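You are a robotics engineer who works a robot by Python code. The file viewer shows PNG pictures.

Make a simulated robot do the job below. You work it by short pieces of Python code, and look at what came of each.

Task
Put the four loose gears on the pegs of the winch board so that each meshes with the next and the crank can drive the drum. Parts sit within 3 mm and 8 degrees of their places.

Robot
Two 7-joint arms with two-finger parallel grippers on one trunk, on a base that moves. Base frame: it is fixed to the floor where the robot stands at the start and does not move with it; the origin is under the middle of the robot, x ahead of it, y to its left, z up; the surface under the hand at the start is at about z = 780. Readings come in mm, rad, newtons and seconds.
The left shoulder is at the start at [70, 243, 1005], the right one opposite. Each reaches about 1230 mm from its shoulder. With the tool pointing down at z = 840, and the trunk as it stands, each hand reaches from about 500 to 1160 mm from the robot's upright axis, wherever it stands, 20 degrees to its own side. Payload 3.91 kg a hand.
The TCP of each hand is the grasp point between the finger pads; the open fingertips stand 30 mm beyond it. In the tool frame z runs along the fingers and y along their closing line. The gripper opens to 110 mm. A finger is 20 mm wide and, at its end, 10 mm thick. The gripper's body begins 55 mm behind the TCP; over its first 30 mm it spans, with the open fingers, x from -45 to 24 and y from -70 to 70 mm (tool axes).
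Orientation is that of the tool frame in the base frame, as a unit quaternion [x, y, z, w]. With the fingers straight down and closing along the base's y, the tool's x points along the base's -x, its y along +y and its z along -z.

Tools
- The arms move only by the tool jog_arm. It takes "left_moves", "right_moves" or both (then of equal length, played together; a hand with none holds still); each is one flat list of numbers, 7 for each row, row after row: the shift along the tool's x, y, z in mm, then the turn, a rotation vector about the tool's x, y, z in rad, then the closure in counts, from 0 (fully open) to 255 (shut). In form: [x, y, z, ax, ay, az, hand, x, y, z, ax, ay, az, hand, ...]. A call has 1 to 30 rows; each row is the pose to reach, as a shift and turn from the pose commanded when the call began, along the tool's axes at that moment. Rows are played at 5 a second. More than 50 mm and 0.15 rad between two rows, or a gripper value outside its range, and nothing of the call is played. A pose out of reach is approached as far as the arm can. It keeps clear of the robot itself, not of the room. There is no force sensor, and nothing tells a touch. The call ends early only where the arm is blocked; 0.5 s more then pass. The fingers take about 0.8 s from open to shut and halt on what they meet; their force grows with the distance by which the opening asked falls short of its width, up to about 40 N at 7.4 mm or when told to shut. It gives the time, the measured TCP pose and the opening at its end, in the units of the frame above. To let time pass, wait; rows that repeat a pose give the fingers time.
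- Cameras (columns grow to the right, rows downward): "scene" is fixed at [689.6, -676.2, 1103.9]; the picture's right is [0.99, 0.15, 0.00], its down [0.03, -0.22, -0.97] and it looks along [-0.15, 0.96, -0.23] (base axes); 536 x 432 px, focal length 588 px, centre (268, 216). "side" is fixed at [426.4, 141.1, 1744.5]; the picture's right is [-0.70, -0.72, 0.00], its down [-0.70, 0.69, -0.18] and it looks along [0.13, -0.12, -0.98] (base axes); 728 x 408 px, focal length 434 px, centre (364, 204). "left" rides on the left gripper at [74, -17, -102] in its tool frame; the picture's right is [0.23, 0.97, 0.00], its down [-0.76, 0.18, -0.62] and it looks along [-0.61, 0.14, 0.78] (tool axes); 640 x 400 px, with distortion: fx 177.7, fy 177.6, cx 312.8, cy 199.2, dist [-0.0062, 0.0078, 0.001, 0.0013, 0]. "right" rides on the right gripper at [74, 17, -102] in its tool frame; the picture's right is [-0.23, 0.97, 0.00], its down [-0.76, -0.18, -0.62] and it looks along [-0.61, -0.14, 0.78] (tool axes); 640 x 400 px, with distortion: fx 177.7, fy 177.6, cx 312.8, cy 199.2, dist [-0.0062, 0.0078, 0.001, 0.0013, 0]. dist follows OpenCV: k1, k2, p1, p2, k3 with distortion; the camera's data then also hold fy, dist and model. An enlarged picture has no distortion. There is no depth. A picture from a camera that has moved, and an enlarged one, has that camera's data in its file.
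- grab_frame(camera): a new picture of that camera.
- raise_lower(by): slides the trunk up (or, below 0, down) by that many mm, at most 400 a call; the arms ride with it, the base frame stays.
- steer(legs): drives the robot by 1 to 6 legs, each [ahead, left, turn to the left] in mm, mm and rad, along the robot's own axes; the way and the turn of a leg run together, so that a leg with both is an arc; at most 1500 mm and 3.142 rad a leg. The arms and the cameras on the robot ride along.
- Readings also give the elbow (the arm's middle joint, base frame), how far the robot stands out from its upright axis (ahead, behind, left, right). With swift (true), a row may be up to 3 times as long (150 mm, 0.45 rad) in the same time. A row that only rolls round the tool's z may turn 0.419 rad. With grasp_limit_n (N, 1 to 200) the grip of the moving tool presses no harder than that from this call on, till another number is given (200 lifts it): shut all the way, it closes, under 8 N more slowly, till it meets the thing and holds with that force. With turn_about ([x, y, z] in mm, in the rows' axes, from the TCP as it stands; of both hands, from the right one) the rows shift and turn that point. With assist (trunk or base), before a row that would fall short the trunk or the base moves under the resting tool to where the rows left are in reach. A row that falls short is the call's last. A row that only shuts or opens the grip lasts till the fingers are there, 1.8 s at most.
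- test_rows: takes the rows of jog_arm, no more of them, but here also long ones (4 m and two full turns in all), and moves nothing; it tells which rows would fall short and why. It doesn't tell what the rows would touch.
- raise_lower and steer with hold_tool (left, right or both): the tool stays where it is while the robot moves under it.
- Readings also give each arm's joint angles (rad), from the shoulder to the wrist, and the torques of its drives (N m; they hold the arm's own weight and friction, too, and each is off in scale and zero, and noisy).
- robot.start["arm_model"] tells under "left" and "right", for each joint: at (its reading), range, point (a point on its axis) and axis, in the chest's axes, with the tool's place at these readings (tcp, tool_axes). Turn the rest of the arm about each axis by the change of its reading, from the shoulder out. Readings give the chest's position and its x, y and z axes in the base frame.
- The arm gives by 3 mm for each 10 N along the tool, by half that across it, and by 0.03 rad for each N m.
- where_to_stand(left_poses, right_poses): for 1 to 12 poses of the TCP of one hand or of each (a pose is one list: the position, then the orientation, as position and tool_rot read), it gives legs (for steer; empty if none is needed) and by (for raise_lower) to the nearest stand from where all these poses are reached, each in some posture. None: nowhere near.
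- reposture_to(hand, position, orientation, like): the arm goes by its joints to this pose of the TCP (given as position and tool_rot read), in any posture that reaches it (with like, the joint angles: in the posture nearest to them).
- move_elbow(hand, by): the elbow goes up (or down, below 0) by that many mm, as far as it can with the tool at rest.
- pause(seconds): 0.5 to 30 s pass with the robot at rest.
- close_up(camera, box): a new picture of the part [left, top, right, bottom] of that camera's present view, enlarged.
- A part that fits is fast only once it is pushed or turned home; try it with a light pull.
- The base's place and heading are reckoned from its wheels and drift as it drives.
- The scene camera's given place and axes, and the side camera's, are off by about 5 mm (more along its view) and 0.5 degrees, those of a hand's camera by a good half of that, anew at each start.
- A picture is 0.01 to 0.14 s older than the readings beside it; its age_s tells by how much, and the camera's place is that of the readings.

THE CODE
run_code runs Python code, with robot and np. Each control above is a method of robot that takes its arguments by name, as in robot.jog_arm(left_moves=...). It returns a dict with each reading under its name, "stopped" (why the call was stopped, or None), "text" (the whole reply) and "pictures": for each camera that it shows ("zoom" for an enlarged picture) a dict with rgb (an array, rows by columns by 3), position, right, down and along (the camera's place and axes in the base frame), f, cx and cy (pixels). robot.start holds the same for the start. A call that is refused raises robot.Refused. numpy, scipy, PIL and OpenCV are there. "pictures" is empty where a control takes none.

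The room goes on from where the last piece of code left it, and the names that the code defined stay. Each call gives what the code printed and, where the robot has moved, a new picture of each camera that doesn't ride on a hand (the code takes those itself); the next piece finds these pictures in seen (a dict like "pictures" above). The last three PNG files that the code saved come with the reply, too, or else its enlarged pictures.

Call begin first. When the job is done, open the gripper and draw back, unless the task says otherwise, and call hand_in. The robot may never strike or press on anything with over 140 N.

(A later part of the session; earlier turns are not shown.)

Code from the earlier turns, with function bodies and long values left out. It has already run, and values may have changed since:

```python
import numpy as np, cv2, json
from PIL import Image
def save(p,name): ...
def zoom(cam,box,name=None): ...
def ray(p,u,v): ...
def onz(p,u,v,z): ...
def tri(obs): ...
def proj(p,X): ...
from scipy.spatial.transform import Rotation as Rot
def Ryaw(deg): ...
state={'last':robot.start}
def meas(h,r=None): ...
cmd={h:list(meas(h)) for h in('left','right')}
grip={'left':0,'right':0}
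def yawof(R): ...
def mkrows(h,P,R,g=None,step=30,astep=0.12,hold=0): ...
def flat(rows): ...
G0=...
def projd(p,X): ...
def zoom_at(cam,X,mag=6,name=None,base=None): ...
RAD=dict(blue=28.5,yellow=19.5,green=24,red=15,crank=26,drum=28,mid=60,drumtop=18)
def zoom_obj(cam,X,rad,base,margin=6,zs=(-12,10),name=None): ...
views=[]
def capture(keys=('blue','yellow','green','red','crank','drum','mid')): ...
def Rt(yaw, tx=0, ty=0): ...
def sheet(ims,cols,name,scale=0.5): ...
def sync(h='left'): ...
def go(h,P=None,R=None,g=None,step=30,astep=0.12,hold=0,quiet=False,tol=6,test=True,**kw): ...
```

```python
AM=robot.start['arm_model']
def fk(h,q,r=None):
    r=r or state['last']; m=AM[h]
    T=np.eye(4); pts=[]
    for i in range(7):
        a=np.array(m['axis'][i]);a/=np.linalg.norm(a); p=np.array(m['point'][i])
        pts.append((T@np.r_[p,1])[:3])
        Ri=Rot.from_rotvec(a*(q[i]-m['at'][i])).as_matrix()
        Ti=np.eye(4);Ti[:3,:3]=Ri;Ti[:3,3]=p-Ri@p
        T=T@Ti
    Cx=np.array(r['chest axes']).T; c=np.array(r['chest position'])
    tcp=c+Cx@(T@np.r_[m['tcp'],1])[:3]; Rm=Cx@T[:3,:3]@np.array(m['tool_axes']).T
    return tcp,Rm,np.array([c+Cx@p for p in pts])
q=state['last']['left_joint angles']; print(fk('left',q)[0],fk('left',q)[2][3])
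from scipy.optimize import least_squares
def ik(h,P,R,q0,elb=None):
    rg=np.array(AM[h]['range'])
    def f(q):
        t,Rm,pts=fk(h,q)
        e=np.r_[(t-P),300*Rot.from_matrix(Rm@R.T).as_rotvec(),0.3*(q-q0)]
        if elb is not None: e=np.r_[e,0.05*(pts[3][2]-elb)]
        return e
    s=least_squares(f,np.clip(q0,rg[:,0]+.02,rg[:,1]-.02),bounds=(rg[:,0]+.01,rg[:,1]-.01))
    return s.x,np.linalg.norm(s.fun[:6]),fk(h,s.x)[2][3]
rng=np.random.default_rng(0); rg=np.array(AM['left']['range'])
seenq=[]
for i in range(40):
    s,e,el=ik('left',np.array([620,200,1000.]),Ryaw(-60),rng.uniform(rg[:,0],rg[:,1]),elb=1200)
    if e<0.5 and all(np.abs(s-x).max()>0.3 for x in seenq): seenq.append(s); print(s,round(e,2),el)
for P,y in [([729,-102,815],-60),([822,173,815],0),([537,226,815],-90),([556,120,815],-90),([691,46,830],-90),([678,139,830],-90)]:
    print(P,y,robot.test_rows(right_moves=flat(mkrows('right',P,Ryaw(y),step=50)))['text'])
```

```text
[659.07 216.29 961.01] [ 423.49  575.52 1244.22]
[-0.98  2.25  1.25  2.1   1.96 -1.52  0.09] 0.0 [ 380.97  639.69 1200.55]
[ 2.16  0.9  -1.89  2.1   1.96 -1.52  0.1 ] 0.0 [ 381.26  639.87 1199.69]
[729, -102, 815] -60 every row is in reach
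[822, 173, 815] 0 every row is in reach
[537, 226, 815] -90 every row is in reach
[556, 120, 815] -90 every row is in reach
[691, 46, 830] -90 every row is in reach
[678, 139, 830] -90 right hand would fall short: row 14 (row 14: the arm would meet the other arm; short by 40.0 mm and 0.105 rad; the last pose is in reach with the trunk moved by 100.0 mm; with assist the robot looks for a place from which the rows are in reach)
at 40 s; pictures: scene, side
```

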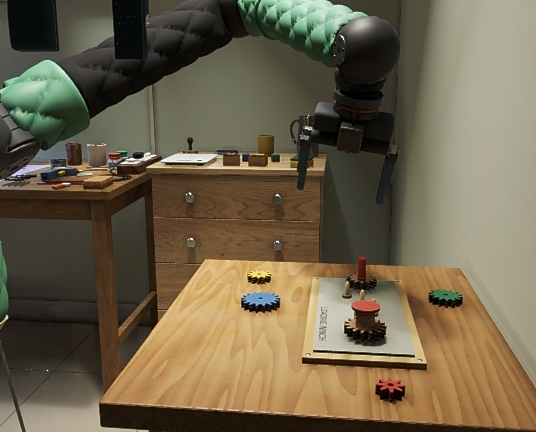

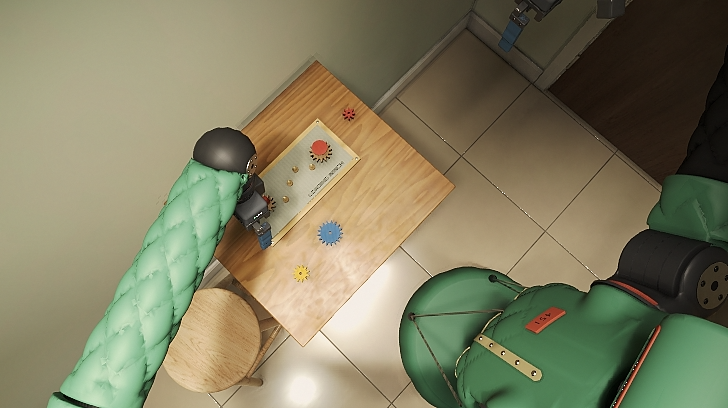

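```python
go('left',[560,430,1080],-45)
viewsL=views
views=[]
def capture(keys=('blue','yellow','green','red','crank','drum','mid'),h='right',store=True):
    r=robot.grab_frame(camera=h); b=r['pictures'][h]
    v=dict(base=b,pose=meas(h),z={})
    for k in keys:
        try:
            p=zoom_obj(h,G0[k],RAD[k],b,zs=(-12,26) if k in('drum','mid') else (-12,5))
        except robot.Refused as e:
            print(k,e);p=None
        if p is not None: v['z'][k]=p
    if store: views.append(v)
    return v
sync('right')
go('right',[680,-120,980],0)
for P,R in [([740,-70,890],Rt(0)),([725,-100,890],Rt(-70)),([730,70,910],Rt(0)),([610,150,900],Rt(0)),([590,130,900],Rt(-90)),([700,60,900],Rt(-90))]:
    go('right',P,R); state['last']=robot.pause(seconds=0.8); capture()
sheet([v['base']['rgb'] for v in views],3,'a.png',0.7)
print(state['last']['text'])
```

```text
left at [ 559.9  430.8 1079.6] err [-0.1  0.8 -0.4] rot err deg [-0.04 -0.11 -0.18] w 109.9 t 43.1 
right at [ 683.3 -120.3  979.6] err [ 3.3 -0.3 -0.4] rot err deg [-0.11  0.11  0.  ] w 110.0 t 46.4 
right at [742.5 -69.2 888.7] err [ 2.5  0.8 -1.3] rot err deg [-0.11  0.11  0.  ] w 110.0 t 48.2 
right at [726.6 -99.6 889.2] err [ 1.6  0.4 -0.8] rot err deg [-0.01 -0.41  0.11] w 110.0 t 52.4 
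right at [733.2  69.8 911.6] err [ 3.2 -0.2  1.6] rot err deg [0.11 0.34 0.11] w 110.0 t 55.9 
right at [613.5 150.3 901.2] err [3.5 0.3 1.2] rot err deg [0.11 0.   0.  ] w 110.0 t 58.1 
right at [592.7 130.2 900.4] err [2.7 0.2 0.4] rot err deg [-0.16 -0.16  0.16] w 110.0 t 62.0 
right at [702.6  59.8 899.1] err [ 2.6 -0.2 -0.9] rot err deg [-0.08 -0.24  0.16] w 110.0 t 64.4 
t: 65.2
left_position: [560.0, 430.8, 1080.3]
left_tool_rot: [0.385, 0.923, 0.0, 0.0]
left_width: 109.9
left_joint angles: [-0.496, 1.883, 0.925, 2.103, 2.012, -1.759, -0.003]
left_joint torques: [25.99, 37.82, 18.69, -6.09, -0.12, 0.12, -0.1]
left_elbow: [180.8, 747.4, 1163.8]
right_position: [702.5, 59.8, 899.0]
right_tool_rot: [0.706, 0.708, 0.001, 0.003]
right_width: 110.0
right_joint angles: [1.824, 0.414, -1.695, 1.822, -1.363, 1.491, -0.187]
right_joint torques: [34.39, -4.15, 20.89, -3.19, 0.21, -0.41, 0.49]
right_elbow: [563.6, -424.1, 1130.0]
trunk travel left (down, up): [-450.0, 490.0]
robot x, y, heading: [1.5, -3.1, 0.002]
stands out: [772.0, 270.0, 844.0, 499.0]
chest position: [7.9, 3.9, 1003.2]
chest axes: [[1.0, -0.0001, -0.0083], [0.0, 1.0, -0.0033], [0.0083, 0.0033, 1.0]]
at 65 s; pictures: scene, side, a.png
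```

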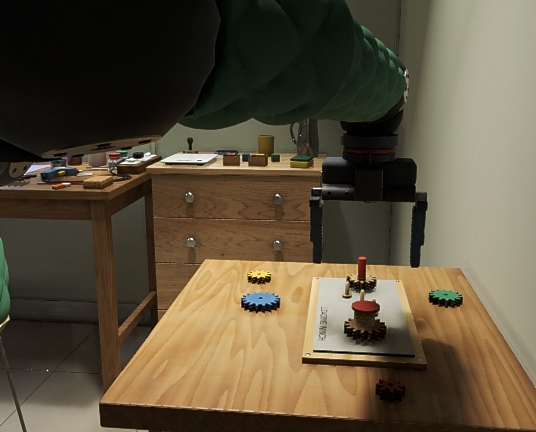

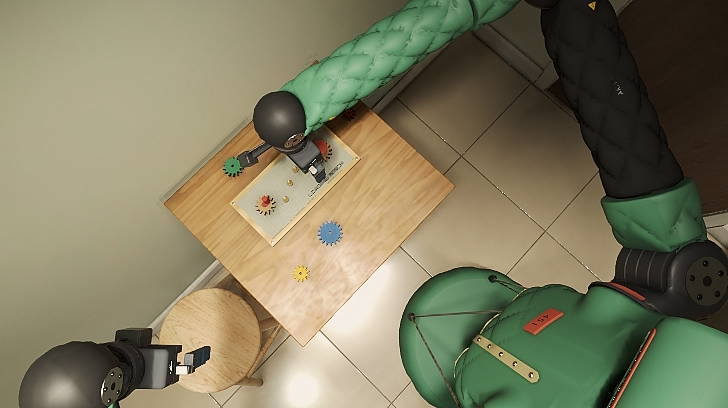

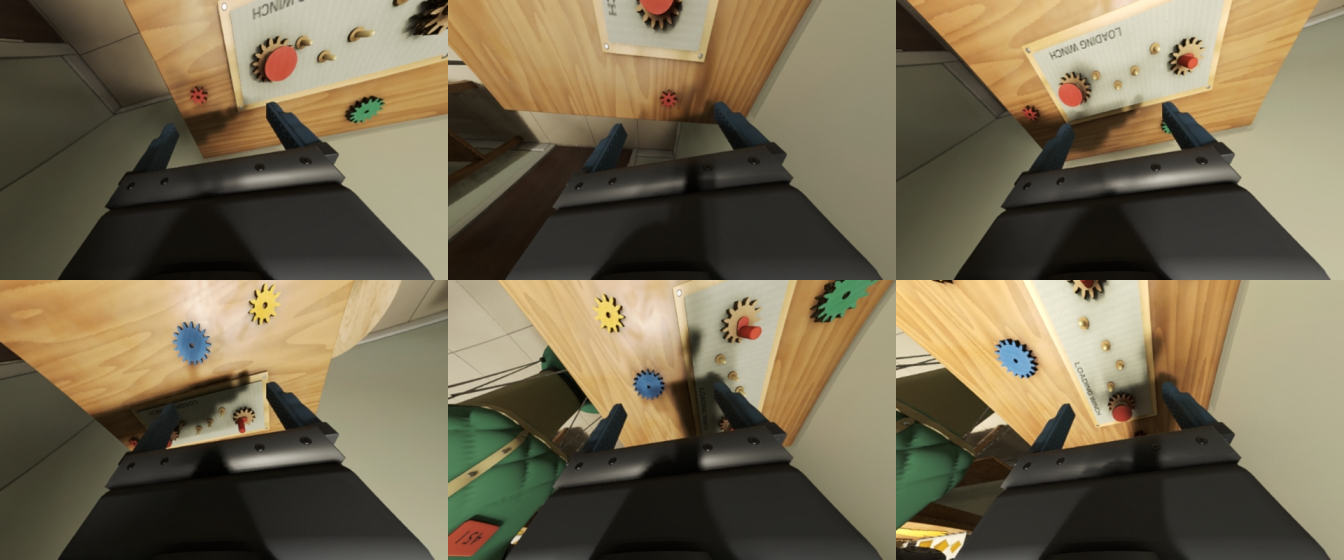

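```python
cmd['right'][0]=cmd['right'][0]+np.array([2.7,0.1,0])
for P,R in [([695,70,885],Rt(-100)),([680,100,885],Rt(-80)),([650,130,930],Rt(-90,0,-22)),([660,100,930],Rt(-90,22,0)),([670,100,930],Rt(-90,-20,0)),([660,80,930],Rt(-70,0,18)),([760,140,910],Rt(-30)),([660,120,910],Rt(40)),([560,190,880],Rt(-45))]:
    try:
        go('right',P,R); state['last']=robot.pause(seconds=0.8); capture()
    except RuntimeError as e:
        print('skip',P,e)
        if str(e)=='stopped': break
sheet([v['base']['rgb'] for v in views[6:]],3,'a.png',0.7)
print(state['last']['text'])
```

```text
right at [695.   69.7 883.3] err [ 0.  -0.3 -1.7] rot err deg [-0.01 -0.16 -0.14] w 110.0 t 66.0 
right at [681.9 100.1 884.5] err [ 1.9  0.1 -0.5] rot err deg [-0.25  0.06  0.14] w 110.0 t 67.7 
right at [648.2 130.6 931. ] err [-1.8  0.6  1. ] rot err deg [-0.17 -0.13  0.19] w 110.0 t 69.7 
right at [660.4  99.4 931.1] err [ 0.4 -0.6  1.1] rot err deg [ 0.21 -0.22 -0.21] w 110.0 t 72.1 
right at [669.2 100.5 931.2] err [-0.8  0.5  1.2] rot err deg [-0.07 -0.11 -0.09] w 110.0 t 74.8 
right at [658.3  81.5 930.4] err [-1.7  1.5  0.4] rot err deg [-0.14 -0.08  0.11] w 110.0 t 77.2 
right at [760.8 139.8 910.6] err [ 0.8 -0.2  0.6] rot err deg [ 0.22 -0.06 -0.02] w 110.0 t 79.9 
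right at [659.6 120.3 910.1] err [-0.4  0.3  0.1] rot err deg [ 0.01 -0.36 -0.01] w 110.0 t 83.2 
right at [560.5 191.3 880.7] err [0.5 1.3 0.7] rot err deg [-0.32  0.13 -0.28] w 110.0 t 87.0 
t: 87.8
left_position: [560.0, 430.8, 1080.4]
left_tool_rot: [0.383, 0.924, -0.001, 0.002]
left_width: 109.9
left_joint angles: [-0.496, 1.885, 0.925, 2.103, 2.012, -1.756, -0.002]
left_joint torques: [26.25, 37.54, 18.64, -5.95, -0.12, 0.13, -0.14]
left_elbow: [182.2, 744.0, 1167.5]
right_position: [560.6, 190.9, 880.3]
right_tool_rot: [0.383, 0.924, -0.001, -0.001]
right_width: 110.0
right_joint angles: [1.796, 0.194, -1.644, 1.943, -1.381, 1.464, -0.625]
right_joint torques: [31.94, -1.39, 20.32, -2.92, 0.27, -0.4, 0.46]
right_elbow: [596.9, -308.3, 1123.3]
trunk travel left (down, up): [-450.0, 490.0]
robot x, y, heading: [1.5, -3.1, 0.002]
stands out: [682.0, 270.0, 845.0, 379.0]
chest position: [9.2, 5.1, 1003.6]
chest axes: [[1.0, 0.0, -0.008], [0.0, 1.0, -0.0043], [0.008, 0.0043, 1.0]]
at 88 s; pictures: scene, side, a.png
```

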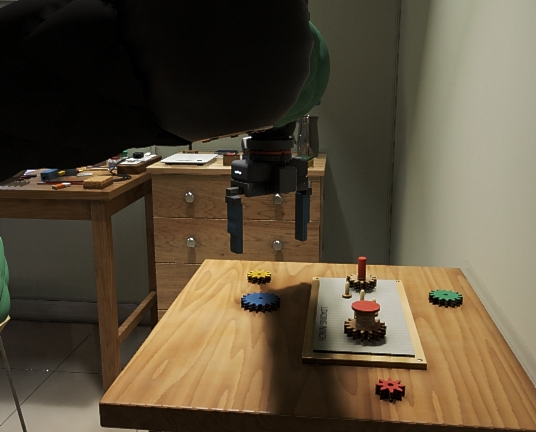

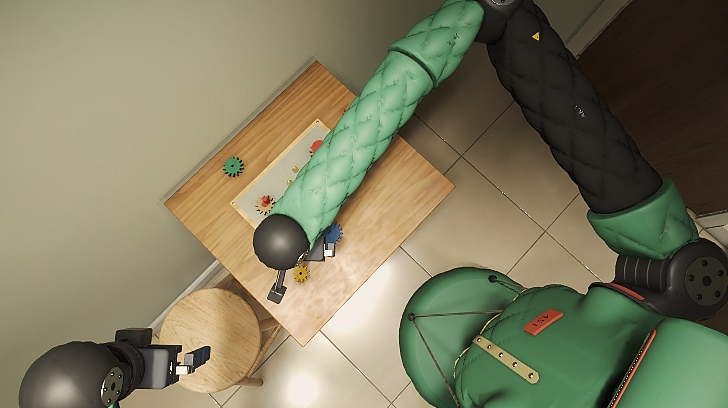

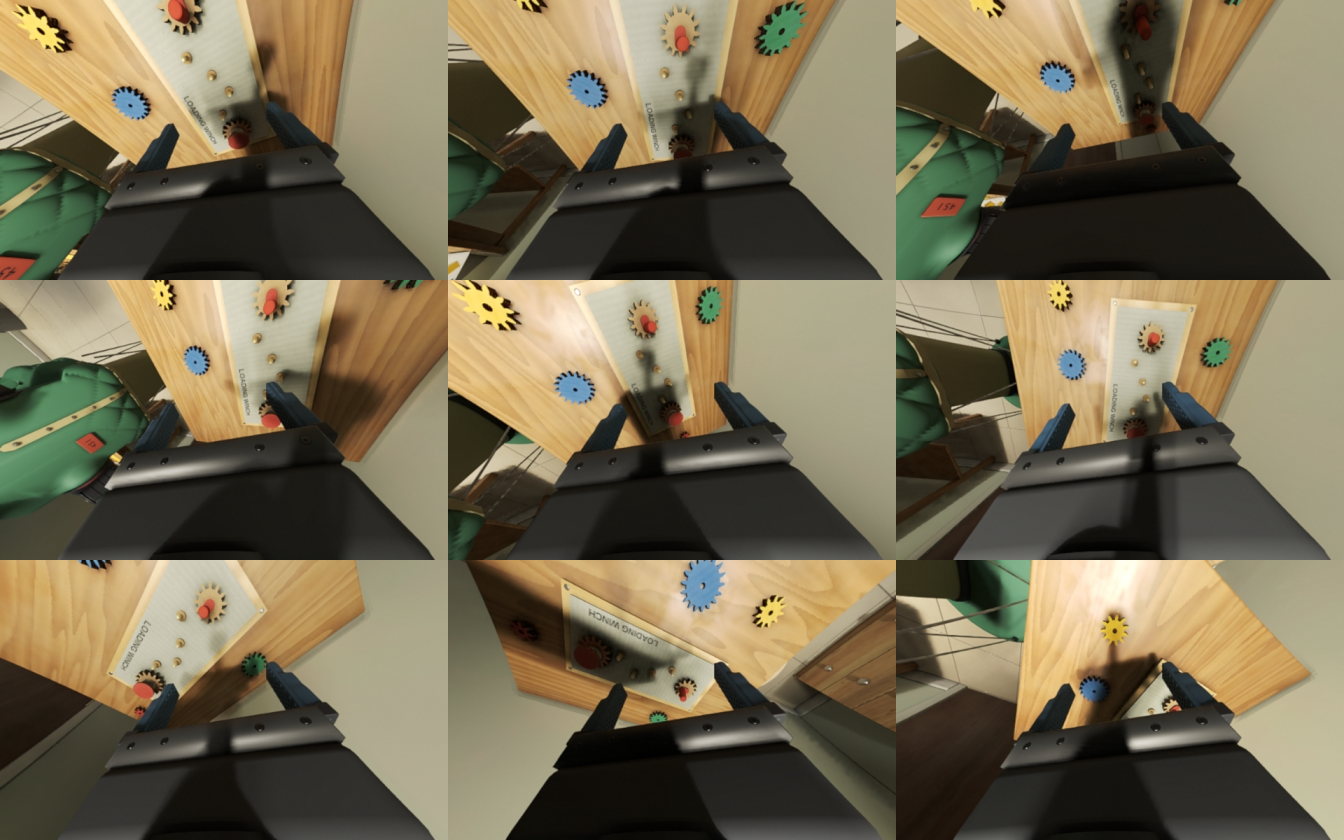

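```python
NT=dict(blue=17,yellow=11,green=14,red=8,crank=14,drum=16)
def rectify(p,c,half,res=0.1):
    n=int(2*half/res)
    g=(np.arange(n)+0.5)*res-half
    XX,YY=np.meshgrid(c[0]+g,c[1]-g)   # image: x right, y up
    P=np.stack([XX,YY,np.full_like(XX,c[2])],-1)
    uv=proj(p,P.reshape(-1,3)).reshape(n,n,2).astype(np.float32)
    uv-=PIXOFF
    im=cv2.remap(p['rgb'],uv[...,0],uv[...,1],cv2.INTER_LINEAR,borderValue=(255,0,255))
    return im,XX,YY
PIXOFF=0.5
def colmask(im,k):
    f=im.astype(float); r,g,b=f[...,0],f[...,1],f[...,2]
    hsv=cv2.cvtColor(im,cv2.COLOR_RGB2HSV_FULL).astype(float); Hh=hsv[...,0]*360/256; S=hsv[...,1]/255; V=hsv[...,2]
    if k=='blue': m=(Hh>195)&(Hh<235)&(S>0.25)&(V>45)
    if k=='green': m=(Hh>100)&(Hh<170)&(S>0.3)&(V>28)
    if k=='yellow': m=(Hh>43)&(Hh<62)&(S>0.55)&(V>80)
    if k in('red','drumtop'): m=((Hh<13)|(Hh>345))&(S>0.45)&(V>35)
    if m.sum()>100:
        loc=cv2.blur((V*m).astype(np.float32),(31,31))/np.maximum(cv2.blur(m.astype(np.float32),(31,31)),1e-3)
        m&=V>0.6*loc
    return m
def gearmeas(p,k,c,half=None):
    half=half or RAD[k]+8
    im,XX,YY=rectify(p,c,half)
    m=colmask(im,k).astype(np.uint8)
    m=cv2.morphologyEx(m,cv2.MORPH_OPEN,np.ones((3,3),np.uint8))
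    n,lab,st,ce=cv2.connectedComponentsWithStats(m)
    if n<2: return None
    i=1+np.argmax(st[1:,4]); m=(lab==i).astype(np.uint8)
    cs,_=cv2.findContours(m,cv2.RETR_EXTERNAL,cv2.CHAIN_APPROX_NONE)
    mf=np.zeros_like(m);cv2.drawContours(mf,cs,-1,1,-1); mf=mf>0
    cx,cy=XX[mf].mean(),YY[mf].mean()
    zc=(XX[mf]-cx)+1j*(YY[mf]-cy)
    N=NT.get(k,1)
    ph=np.degrees(np.angle((np.exp(1j*N*np.angle(zc))*(np.abs(zc)>RAD[k]-6)).sum()))/N
    vis=im.copy();cv2.drawContours(vis,cs,-1,(255,255,255),2)
    edge=((im[...,0]>200)&(im[...,1]<60)&(im[...,2]>200))
    clip=(cv2.dilate(mf.astype(np.uint8),np.ones((9,9)))>0)&edge
    return dict(c=np.array([cx,cy,c[2]]),area=mf.sum()*0.01,ph=ph,rmax=np.percentile(np.abs(zc),99.9),vis=vis,clip=clip.any(),m=mf,im=im)
G0['drumtop']=[704,9,833]
obs=[];vis=[]
for h,VV in(('right',views),('left',viewsL)):
  for i,v in enumerate(VV):
    for k in('blue','yellow','green','red','drumtop'):
        kk='drum' if k=='drumtop' else k
        if kk not in v['z']: continue
        g=gearmeas(v['z'][kk],k,G0[k])
        if g is None or g['clip'] or g['area']<200: continue
        obs.append(dict(h=h,i=i,k=k,p=v['z'][kk],**g))
for k in('blue','yellow','green','red','drumtop'):
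    for o in obs:
        if o['k']==k: print(k,o['h'],o['i'],o['c'],round(o['area']),round(o['ph'],2),round(o['rmax'],2))
def sheet2(ims,cols,name,s=200):
    ims=[cv2.resize(i,(s,s),interpolation=cv2.INTER_AREA) for i in ims]
    while len(ims)%cols: ims.append(np.zeros_like(ims[0]))
    Image.fromarray(np.vstack([np.hstack(ims[i:i+cols]) for i in range(0,len(ims),cols)])).save(name)
sheet2([o['vis'] for k in('blue','yellow','green','red','drumtop') for o in obs if o['k']==k and o['h']=='right'],8,'a.png',170)
```

```text
blue right 3 [557.   121.77 792.  ] 1813 -7.38 28.08
blue right 4 [557.18 119.5  792.  ] 1828 -7.46 28.18
blue right 5 [557.62 119.89 792.  ] 1845 -7.52 28.27
blue right 6 [556.13 120.72 792.  ] 1836 -7.45 28.2
blue right 7 [556.86 120.26 792.  ] 1835 -7.52 28.19
blue right 8 [556.35 120.31 792.  ] 1847 -7.57 28.27
blue right 9 [557.   120.19 792.  ] 1827 -7.51 28.07
blue right 10 [557.68 119.96 792.  ] 1843 -7.43 28.27
blue right 11 [556.43 119.7  792.  ] 1860 -7.36 28.38
blue right 14 [550.4 118.9 792. ] 1287 3.25 28.95
blue left 0 [555.2  119.44 792.  ] 1795 -7.08 27.9
blue left 1 [555.02 121.11 792.  ] 1800 -7.12 27.96
blue left 3 [558.17 117.79 792.  ] 1810 -7.13 27.98
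blue left 4 [557.08 120.61 792.  ] 1822 -7.14 28.12
blue left 7 [555.33 123.49 792.  ] 1799 -7.33 27.95
blue left 8 [556.03 123.64 792.  ] 1810 -7.12 28.0
blue left 9 [554.82 121.46 792.  ] 1830 -7.16 28.12
blue left 10 [555.99 122.87 792.  ] 1809 -7.26 28.03
blue left 11 [554.98 121.77 792.  ] 1829 -7.25 28.17
blue left 12 [555.95 121.29 792.  ] 1806 -7.19 27.99
blue left 13 [557.11 123.98 792.  ] 1833 -7.25 28.07
yellow right 3 [536.9  226.77 792.  ] 743 14.38 19.29
yellow right 4 [536.98 224.99 792.  ] 754 14.27 19.42
yellow right 6 [535.73 226.3  792.  ] 762 14.25 19.46
yellow right 10 [537.34 225.75 792.  ] 763 14.3 19.49
yellow right 13 [538.17 224.58 792.  ] 745 14.44 19.28
yellow left 0 [534.56 224.07 792.  ] 743 14.71 19.23
yellow left 1 [533.59 225.73 792.  ] 692 14.7 19.36
yellow left 3 [537.46 222.83 792.  ] 758 14.6 19.36
yellow left 13 [536.46 229.61 792.  ] 746 14.5 19.49
green right 0 [819.32 170.9  792.  ] 1188 10.63 23.37
green right 7 [818.51 174.18 792.  ] 1209 10.55 23.56
green right 10 [820.42 174.29 792.  ] 1224 10.54 23.69
green right 11 [819.86 174.5  792.  ] 1228 10.63 23.72
green right 12 [821.15 175.19 792.  ] 1216 10.6 23.73
green right 13 [816.49 171.4  792.  ] 909 -2.23 24.64
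green left 0 [815.99 175.1  792.  ] 1224 10.92 23.53
green left 2 [819.36 174.84 792.  ] 1231 10.8 23.68
green left 4 [824.55 166.99 792.  ] 477 12.51 23.73
green left 5 [817.74 175.85 792.  ] 1213 10.83 23.57
green left 6 [816.31 177.88 792.  ] 1214 10.93 23.61
green left 7 [815.86 178.01 792.  ] 1207 10.81 23.54
green left 8 [815.56 179.09 792.  ] 1197 10.96 23.45
green left 9 [816.59 176.99 792.  ] 1221 10.87 23.69
green left 10 [815.93 177.7  792.  ] 1202 10.86 23.45
green left 11 [817.83 184.73 792.  ] 656 9.99 23.05
green left 12 [817.22 182.74 792.  ] 767 -1.79 22.77
green left 13 [827.28 190.66 792.  ] 266 -0.45 20.06
red right 0 [ 729.92 -101.49  792.  ] 389 2.09 14.82
red right 1 [729.07 -99.45 792.  ] 391 2.17 14.85
red right 2 [ 731.45 -100.85  792.  ] 397 2.11 15.0
red right 3 [ 726.67 -100.18  792.  ] 290 2.68 14.7
red right 8 [ 727.87 -101.5   792.  ] 311 2.06 13.76
red right 12 [ 728.61 -102.49  792.  ] 349 2.23 14.86
red right 13 [ 730.6  -101.01  792.  ] 355 2.16 14.64
red left 0 [727.35 -99.19 792.  ] 388 2.21 14.8
red left 1 [727.8  -98.29 792.  ] 388 2.15 14.85
red left 2 [ 729.55 -100.13  792.  ] 387 2.13 14.85
red left 8 [727.91 -95.21 792.  ] 396 2.54 14.71
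drumtop right 0 [704.2    8.65 833.  ] 880 133.71 16.75
drumtop right 2 [705.34  10.89 833.  ] 907 23.29 17.01
drumtop right 5 [703.45   9.5  833.  ] 857 179.67 16.89
drumtop right 6 [695.54   9.8  833.  ] 457 12.63 17.79
drumtop right 8 [702.7    9.07 833.  ] 832 -59.86 16.62
drumtop right 9 [702.12  10.32 833.  ] 856 -151.28 17.01
drumtop right 10 [704.18   9.46 833.  ] 881 -100.19 16.87
drumtop right 11 [701.59  14.4  833.  ] 528 -68.75 18.07
drumtop right 12 [704.12   9.29 833.  ] 912 -23.94 17.08
drumtop right 13 [704.46   9.99 833.  ] 859 -112.88 16.66
drumtop left 2 [703.26  10.49 833.  ] 892 -174.92 16.87
drumtop left 3 [703.39   9.04 833.  ] 880 65.1 16.77
drumtop left 5 [702.1   11.75 833.  ] 882 -131.08 16.82
drumtop left 6 [701.19  13.08 833.  ] 893 -118.02 16.93
drumtop left 8 [701.65  15.3  833.  ] 886 62.99 17.12
drumtop left 9 [700.44  14.39 833.  ] 749 110.72 17.98
drumtop left 10 [701.48  14.29 833.  ] 877 -162.17 16.8
at 88 s; pictures: a.png
```

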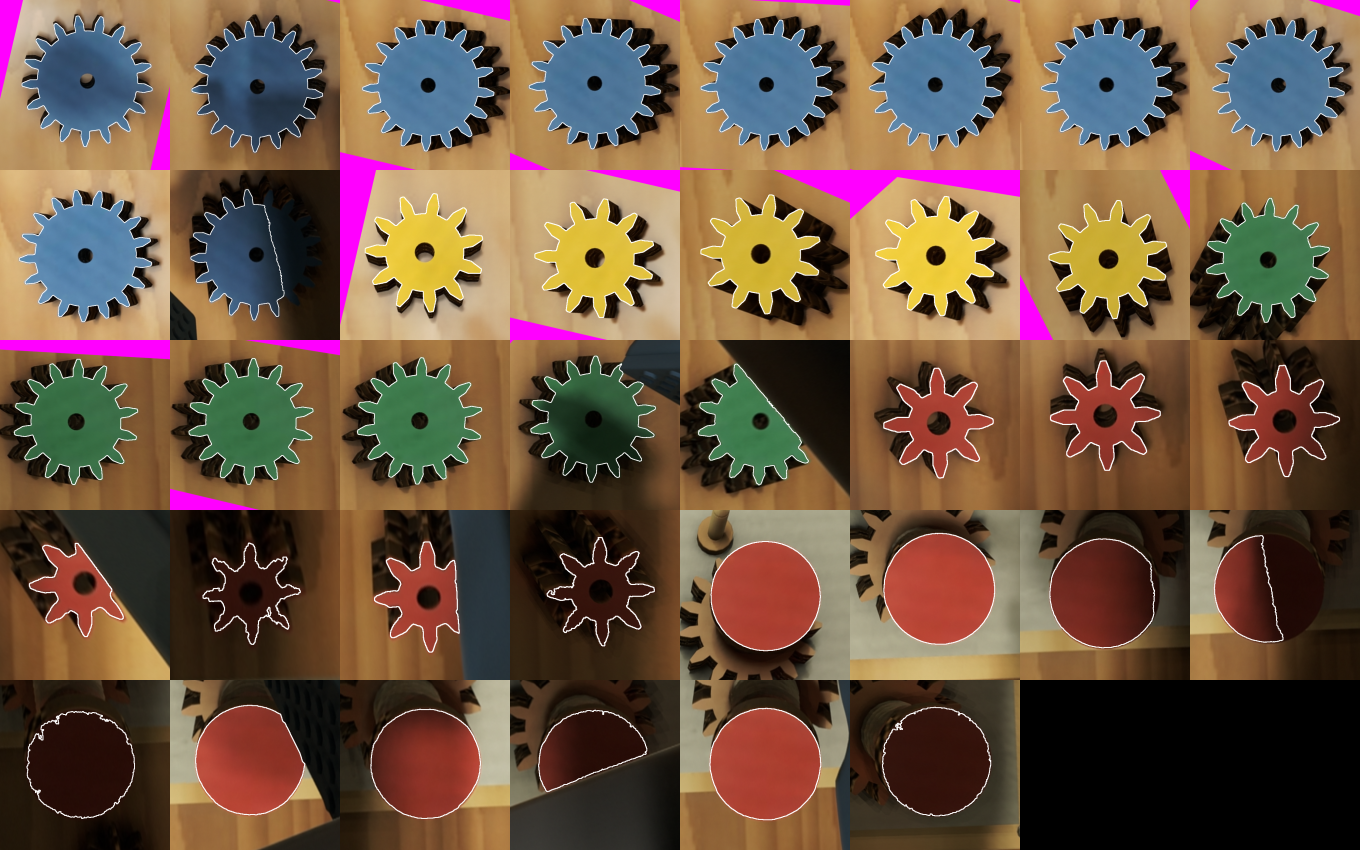

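```python
AREA=dict(blue=1750,yellow=730,green=1170,red=380,drumtop=870)
good=[o for o in obs if o['area']>AREA[o['k']]]
for o in good: o['uv']=proj(o['p'],o['c'])
KS=['blue','yellow','green','red','drumtop']
def camR(p): 
    M=np.array([p['right'],p['down'],p['along']]).T
    U,_,Vt=np.linalg.svd(M); return U@Vt
def corr(p,x,pv=None):
    Rc=camR(p); q=dict(p)
    pos=p['position']+Rc@x[:3]; Rn=Rc@Rot.from_rotvec(x[3:6]).as_matrix()
    if pv is not None:
        pos=pos+pv[:3]; Rn=Rot.from_rotvec(pv[3:]).as_matrix()@Rn
    q['position']=pos;q['right'],q['down'],q['along']=Rn.T
    return q
vid=sorted({(o['h'],o['i']) for o in good})
def res(x,raw=False):
    he={'right':x[:6],'left':x[6:12]}; X=x[12:27].reshape(5,3); pv=x[27:].reshape(-1,6)
    e=[]
    for o in good:
        q=corr(o['p'],he[o['h']],pv[vid.index((o['h'],o['i']))])
        Xk=X[KS.index(o['k'])]
        d=(Xk-q['position'])@q['along']
        e.append((proj(q,Xk)-o['uv'])*d/q['f'])
    e=np.array(e)
    if raw: return e
    return np.r_[e.ravel()/0.15,(pv[:,:3]/0.3).ravel(),(pv[:,3:]/0.0015).ravel(),x[:3]/3,x[3:6]/0.006,x[6:9]/3,x[9:12]/0.006]
x0=np.r_[np.zeros(12),np.array([G0[k] for k in KS],float).ravel(),np.zeros(6*len(vid))]
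s=least_squares(res,x0,x_scale=np.r_[[1,1,1,.003,.003,.003]*2,np.ones(15),[1,1,1,.003,.003,.003]*len(vid)])
x=s.x; cov=np.linalg.inv(s.jac.T@s.jac); sd=np.sqrt(np.diag(cov))
HE={'right':x[:6].copy(),'left':x[6:12].copy()}
print('right',x[:3],np.degrees(x[3:6]),sd[:3],np.degrees(sd[3:6]));print('left',x[6:9],np.degrees(x[9:12]))
for k,X,d in zip(KS,x[12:27].reshape(5,3),sd[12:27].reshape(5,3)): print(k,X,d)
print('rms',res(x,True).std(), 'cost',s.cost*2,len(good)*2)
pv=x[27:].reshape(-1,6); print(pv[:,:3].std(0),np.degrees(pv[:,3:].std(0)))
PV={v:p for v,p in zip(vid,pv)}
GP={k:X.copy() for k,X in zip(KS,x[12:27].reshape(5,3))}
```

```text
right [-1.03  0.18 -1.38] [0.22 0.23 0.15] [0.3  0.42 0.44] [0.09 0.06 0.07]
left [ 0.98  2.46 -0.98] [ 0.12 -0.06  0.22]
blue [556.13 121.45 790.75] [0.2  0.18 0.5 ]
yellow [535.61 227.88 790.66] [0.27 0.27 0.56]
green [820.71 176.41 791.58] [0.31 0.23 0.55]
red [ 729.   -100.03  792.34] [0.3  0.37 0.68]
drumtop [703.44  10.62 832.86] [0.17 0.2  0.52]
rms 0.08056189224304508 cost 166.31724444846492 116
[0.24 0.28 0.28] [0.09 0.08 0.04]
at 88 s; pictures: none, as the robot has not moved
```

```python
def res2(x):
    X=x[12:27].reshape(5,3)
    return np.r_[res(x),(X[:4,2]-X[:4,2].mean())/0.05]
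s=least_squares(res2,x,x_scale=np.r_[[1,1,1,.003,.003,.003]*2,np.ones(15),[1,1,1,.003,.003,.003]*len(vid)])
x=s.x
HE={'right':x[:6].copy(),'left':x[6:12].copy()}
print('right',x[:3],np.degrees(x[3:6]));print('left',x[6:9],np.degrees(x[9:12]),s.cost*2)
GP={k:X.copy() for k,X in zip(KS,x[12:27].reshape(5,3))};print(GP)
PV={v:p for v,p in zip(vid,x[27:].reshape(-1,6))}
def vp(h,i,k):
    VV=views if h=='right' else viewsL
    return corr(VV[i]['z'][k],HE[h],PV.get((h,i)))
ims=[]
for h,i in [('right',6),('right',7),('right',2),('right',12),('left',2),('left',3)]:
    im,_,_=rectify(vp(h,i,'mid'),[697,92,797],65,0.2); ims.append(im)
sheet2(ims,3,'a.png',480)
save(views[6]['z']['mid'],'b.png');save(viewsL[2]['z']['mid'],'c.png')
```

```text
right [-1.02  0.18 -1.1 ] [0.25 0.22 0.15]
left [ 0.74  2.53 -0.51] [ 0.18 -0.02  0.24] 177.56424243557365
{'blue': array([556.22, 121.53, 790.88]), 'yellow': array([535.77, 227.78, 790.89]), 'green': array([820.91, 176.45, 790.9 ]), 'red': array([ 729.36, -100.63,  790.91]), 'drumtop': array([703.5 ,  10.61, 832.32])}
at 88 s; pictures: a.png, b.png, c.png
```

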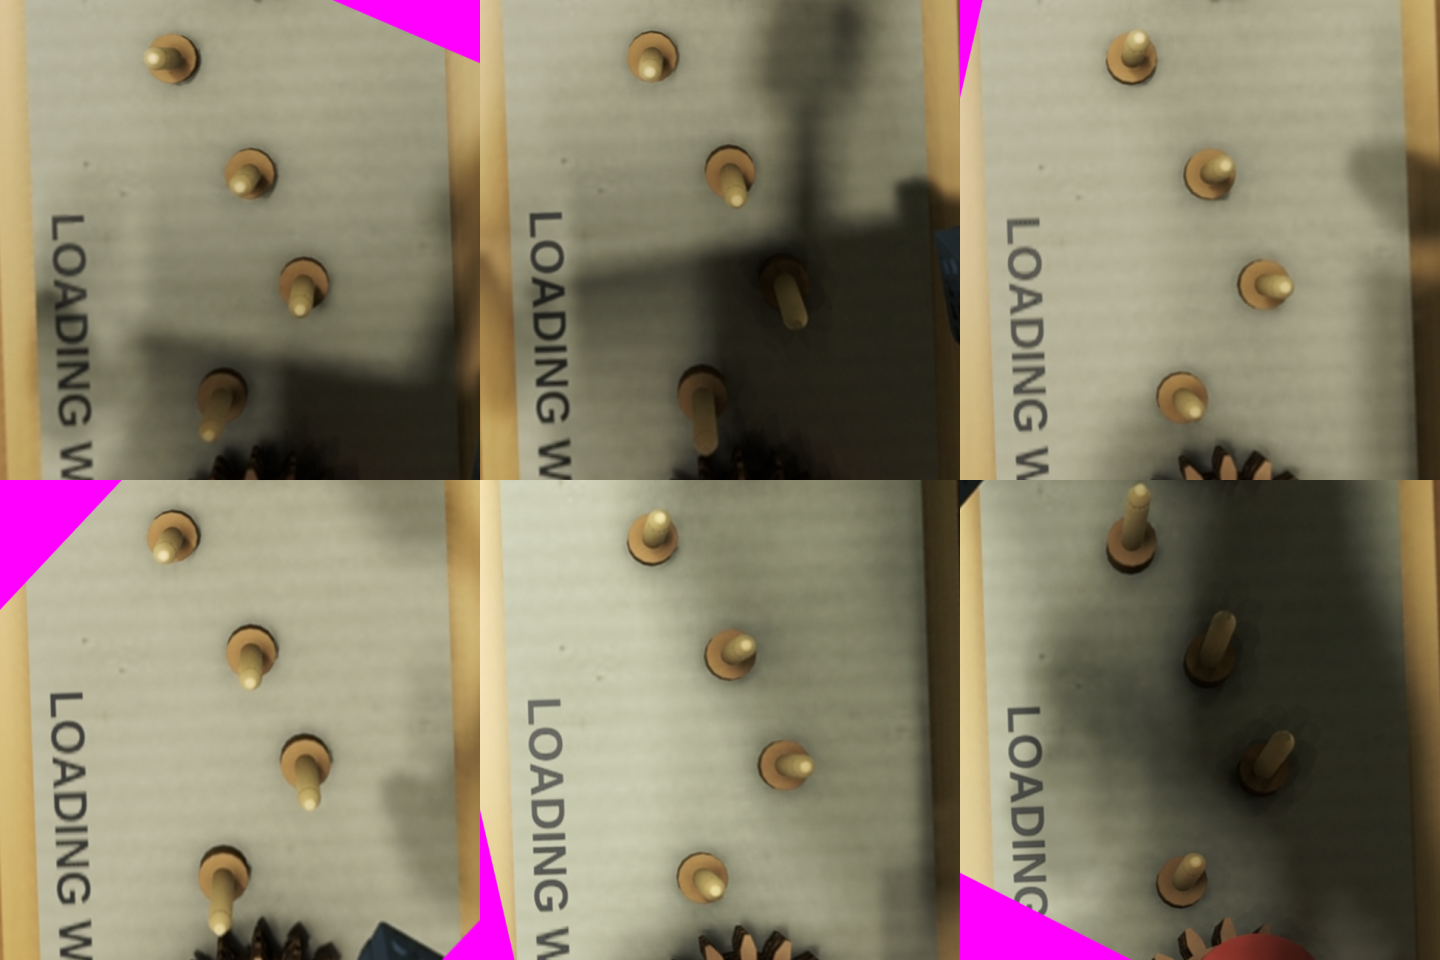

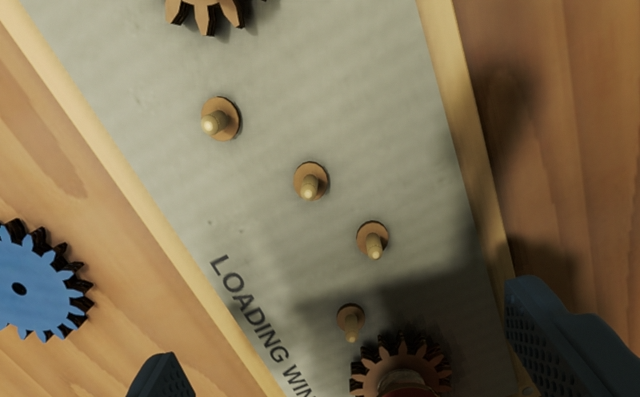

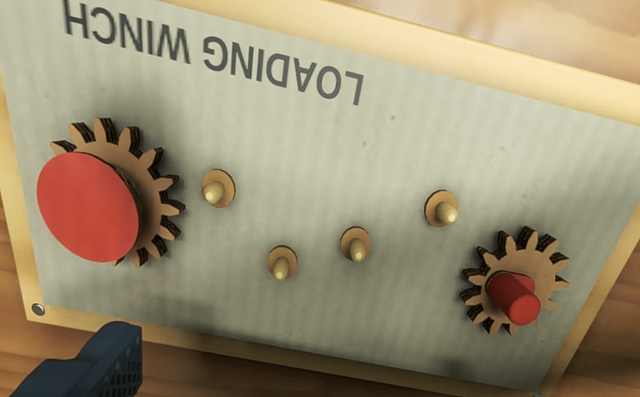

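```python
PEG={1:np.array([678.6,141.3]),2:np.array([699.8,109.9]),3:np.array([714.2,80.1]),4:np.array([692.2,49.7])}
def circfit_edge(im,XX,YY,c,r0,dr=1.5,feat=None):
    res_=XX[0,1]-XX[0,0]
    F=cv2.GaussianBlur(feat.astype(np.float32),(0,0),1.0)
    an=np.radians(np.arange(0,360,4)); rr=np.arange(r0-dr,r0+dr,0.05)
    xs=c[0]+np.outer(np.cos(an),rr); ys=c[1]+np.outer(np.sin(an),rr)
    pr=cv2.remap(F,((xs-XX[0,0])/res_).astype(np.float32),((YY[0,0]-ys)/res_).astype(np.float32),cv2.INTER_LINEAR)
    g=-np.gradient(cv2.blur(pr,(5,1)),axis=1); j=g.argmax(1); ii=np.arange(len(an))
    px,py=xs[ii,j],ys[ii,j]
    s=least_squares(lambda a:np.hypot(px-a[0],py-a[1])-a[2],[c[0],c[1],r0],loss='cauchy',f_scale=0.1)
    return s.x,np.mean(np.abs(s.fun)<0.2)
COL={k:[] for k in PEG}
for h,VV in(('right',views),('left',viewsL)):
    for i,v in enumerate(VV):
        if 'mid' not in v['z'] or (h,i) not in PV: continue
        p=vp(h,i,'mid')
        for k in PEG:
            im,XX,YY=rectify(p,[*PEG[k],797],11,0.1); f=im.astype(float)
            a,q=circfit_edge(im,XX,YY,PEG[k],6.5,1.6,f[...,0]-f[...,2])
            if q>0.6 and 6<a[2]<7.1: COL[k].append((p,*proj(p,[a[0],a[1],797]),a))
for k in PEG:
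    X,e=tri([c[:3] for c in COL[k]]); print(k,X,len(e),np.round(np.mean(e),2),'r',np.mean([c[3][2] for c in COL[k]])); PEG[k]=X[:2]
for a,b in((1,2),(2,3),(3,4)): print(np.linalg.norm(PEG[a]-PEG[b]))
print(np.linalg.norm(PEG[4]-GP['drumtop'][:2]))
# tips from rectified picks
def rp(h,i,u,v): 
    p=vp(h,i,'mid'); return (p,*proj(p,[632+u*130/480,157-v*130/480,797]))
print('tip1',tri([rp('right',6,152,58),rp('right',7,171,70),rp('right',2,177,39),rp('right',12,163,73),rp('left',2,179,38),rp('left',3,181,10)]))
print('tip4',tri([rp('right',6,208,434),rp('right',2,233,411),rp('right',12,220,449),rp('left',2,234,412),rp('left',3,235,381)]))
ims=[]
for h,i,k,c in [('right',4,'crank',[709,176,809]),('right',7,'crank',[709,176,809]),('right',12,'crank',[709,176,809]),('right',0,'drum',[703.5,10.6,809]),('right',2,'drum',[703.5,10.6,809]),('left',2,'drum',[703.5,10.6,809])]:
    ims.append(rectify(vp(h,i,k),c,32,0.1)[0])
sheet2(ims,3,'a.png',480)
```

```text
1 [678.59 141.18 796.23] 26 0.26 r 6.689431734489428
2 [699.91 109.67 796.23] 24 0.28 r 6.686892052171216
3 [714.66  79.54 796.21] 21 0.31 r 6.7049125759599
4 [692.4   48.75 796.25] 20 0.21 r 6.704900658040415
38.04761682638884
33.547308394191255
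37.99904810598728
39.723159776744026
tip1 (array([678.43, 141.47, 814.83]), [0.68, 0.38, 0.3, 0.24, 0.18, 0.52])
tip4 (array([692.11,  48.88, 815.42]), [0.56, 0.32, 0.49, 0.29, 0.16])
at 88 s; pictures: a.png
```

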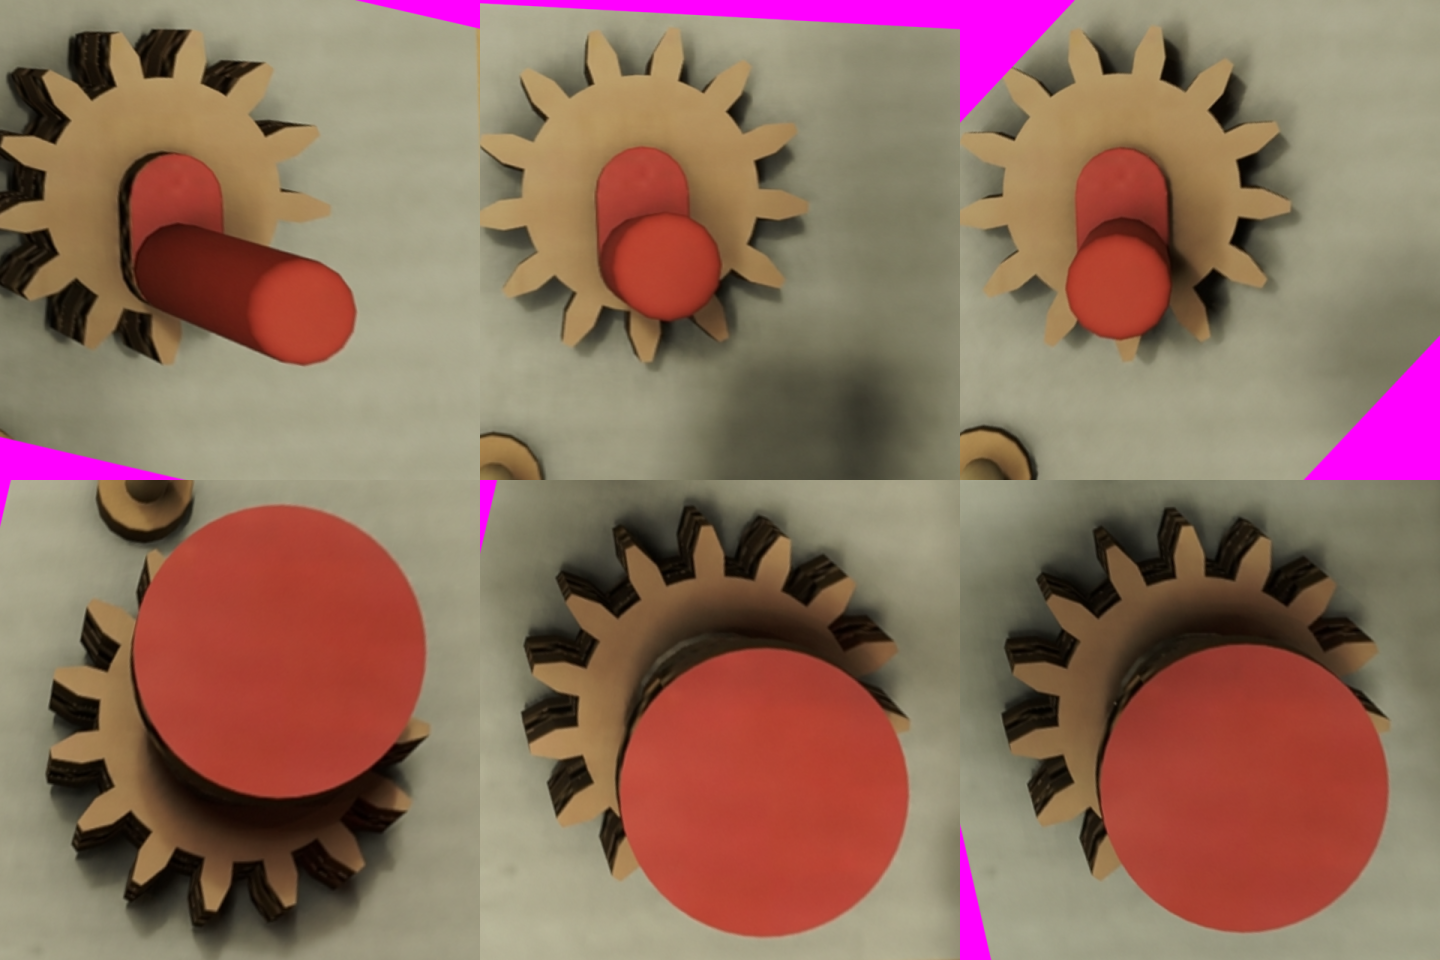

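```python
NT.update(crank=13,drum=15); RAD.update(crank=22.5,drum=25.5)
def gpoly(k,c=(0,0),ph=0,dense=False):
    N=NT[k]; rp_=1.5*N; rr=rp_-3.75; rt=rp_+2.85
    w=1.8; pts=[]
    for j in range(N):
        a=np.radians(ph+360*j/N); e=np.exp(1j*a)
        x0=np.sqrt(rr**2-w**2)
        t=[x0-1j*w,rp_-1j*w,rt-0.65j,rt+0.65j,rp_+1j*w,x0+1j*w]
        pts+=[z*e for z in t]+[rr*np.exp(1j*(a+np.pi/N))]
    z=np.array(pts)+c[0]+1j*c[1]
    if dense:
        z2=np.roll(z,-1); out=[]
        for a,b in zip(z,z2):
            n=max(1,int(abs(b-a)/0.25)); out+=list(a+(b-a)*(np.arange(n)+.5)/n)
        z=np.array(out)
    return np.c_[z.real,z.imag]
def gnormals(k,ph=0):
    P=gpoly(k,(0,0),ph,True); T=np.roll(P,-1,0)-np.roll(P,1,0); T/=np.linalg.norm(T,axis=1)[:,None]
    return P,np.c_[T[:,1],-T[:,0]]
from scipy.optimize import minimize
from scipy.ndimage import map_coordinates
def featimg(im,k):
    f=im.astype(np.float32)+6; r,g,b=f[...,0],f[...,1],f[...,2]; s=r+g+b
    if k in('crank','drum'): F=np.clip((r-b)/60,0,1)*np.clip((r-g)/20,0,1)*((r-g)/s<0.2)
    else: F=colmask(im,k).astype(np.float32)
    return F
def fitgear(p,k,c,ph0=None,search=2.0,show=False):
    im,XX,YY=rectify(p,c,RAD[k]+search+4,0.1)
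    F=featimg(im,k); P,Nn=gnormals(k)
    def score(a,Fb,d):
        t=np.radians(a[2]);M=np.array([[np.cos(t),np.sin(t)],[-np.sin(t),np.cos(t)]])*(a[3] if len(a)>3 else 1)
        o=[]
        for sg in(-d,d):
            Q=(P+sg*Nn)@M+a[:2]
            o.append(map_coordinates(Fb,[(YY[0,0]-Q[:,1])/0.1,(Q[:,0]-XX[0,0])/0.1],order=1))
        return -(o[0]-o[1]).mean()
    Fb=cv2.GaussianBlur(F,(0,0),6); per=360/NT[k]
    phs=np.arange(0,per,per/8) if ph0 is None else ph0+np.array([-per/8,0,per/8])
    gs=np.arange(-search,search+.01,1.0)
    a=min(([c[0]+dx,c[1]+dy,t] for dx in gs for dy in gs for t in phs),key=lambda a:score(np.array(a),Fb,0.8))
    a=np.array(a+[1.0])
    for sig,d in((5,0.6),(2.5,0.3)):
        Fb=cv2.GaussianBlur(F,(0,0),sig)
        s=minimize(score,a,args=(Fb,d),method='Nelder-Mead',options=dict(initial_simplex=np.vstack([a,a+np.diag([.3,.3,1,.008])]),xatol=0.003,fatol=1e-5)); a=s.x
    Q=gpoly(k,(0,0),a[2])*a[3]+a[:2]; vis=im.copy()
    cv2.polylines(vis,[np.c_[(Q[:,0]-XX[0,0])/0.1,(YY[0,0]-Q[:,1])/0.1].round().astype(np.int32)],True,(255,255,255),1)
    return dict(c=np.r_[a[:2],c[2]],ph=a[2],scale=a[3],q=-s.fun,vis=vis)
ZS=808.2
ims=[]
for h,i,k,c in [('right',4,'crank',[698.6,182.3,ZS]),('right',7,'crank',[698.6,182.3,ZS]),('right',12,'crank',[698.6,182.3,ZS]),('right',2,'crank',[698.6,182.3,ZS]),('right',0,'drum',[703.5,10.6,ZS]),('right',2,'drum',[703.5,10.6,ZS]),('left',2,'drum',[703.5,10.6,ZS]),('right',12,'drum',[703.5,10.6,ZS])]:
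    g=fitgear(vp(h,i,k),k,c,search=1); ims.append(g.pop('vis')); print(k,g)
for h,i,k in[('right',3,'blue'),('right',3,'yellow'),('right',7,'green'),('right',1,'red')]:
    g=fitgear(vp(h,i,k),k,GP[k],search=1); ims.append(g.pop('vis')); print(k,g)
sheet2(ims,4,'a.png',380)
```

```text
crank {'c': array([698.97, 181.79, 808.2 ]), 'ph': np.float64(22.712916071789472), 'scale': np.float64(1.0192172639037436), 'q': np.float64(0.46775031089782715)}
crank {'c': array([698.44, 182.24, 808.2 ]), 'ph': np.float64(22.884194437762545), 'scale': np.float64(1.0178972028358273), 'q': np.float64(0.5619179010391235)}
crank {'c': array([698.56, 182.32, 808.2 ]), 'ph': np.float64(22.84872987491338), 'scale': np.float64(1.019647976047735), 'q': np.float64(0.5646365284919739)}
crank {'c': array([698.6 , 182.87, 808.2 ]), 'ph': np.float64(22.8799766998607), 'scale': np.float64(1.0230086813183714), 'q': np.float64(0.5438165068626404)}
drum {'c': array([703.58,  10.69, 808.2 ]), 'ph': np.float64(21.50267547670969), 'scale': np.float64(1.015936292926055), 'q': np.float64(0.3388713598251343)}
drum {'c': array([703.49,  10.67, 808.2 ]), 'ph': np.float64(21.58164158982544), 'scale': np.float64(1.0179428206593837), 'q': np.float64(0.34999772906303406)}
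drum {'c': array([703.54,  10.7 , 808.2 ]), 'ph': np.float64(21.505604221504758), 'scale': np.float64(1.012907998407458), 'q': np.float64(0.36586254835128784)}
drum {'c': array([703.4 ,  10.46, 808.2 ]), 'ph': np.float64(21.532010814113274), 'scale': np.float64(1.0192787697784607), 'q': np.float64(0.3298625349998474)}
blue {'c': array([556.17, 121.58, 790.88]), 'ph': np.float64(13.839802579658373), 'scale': np.float64(1.0009603606905007), 'q': np.float64(0.7179604172706604)}
yellow {'c': array([535.77, 227.76, 790.89]), 'ph': np.float64(14.406609432938325), 'scale': np.float64(1.011701661627609), 'q': np.float64(0.7163094878196716)}
green {'c': array([821.  , 176.45, 790.9 ]), 'ph': np.float64(10.559364902481011), 'scale': np.float64(1.0086005450999038), 'q': np.float64(0.6968060731887817)}
red {'c': array([ 729.33, -100.49,  790.91]), 'ph': np.float64(2.1223704754814454), 'scale': np.float64(1.0172251018611496), 'q': np.float64(0.7001823782920837)}
at 88 s; pictures: a.png
```

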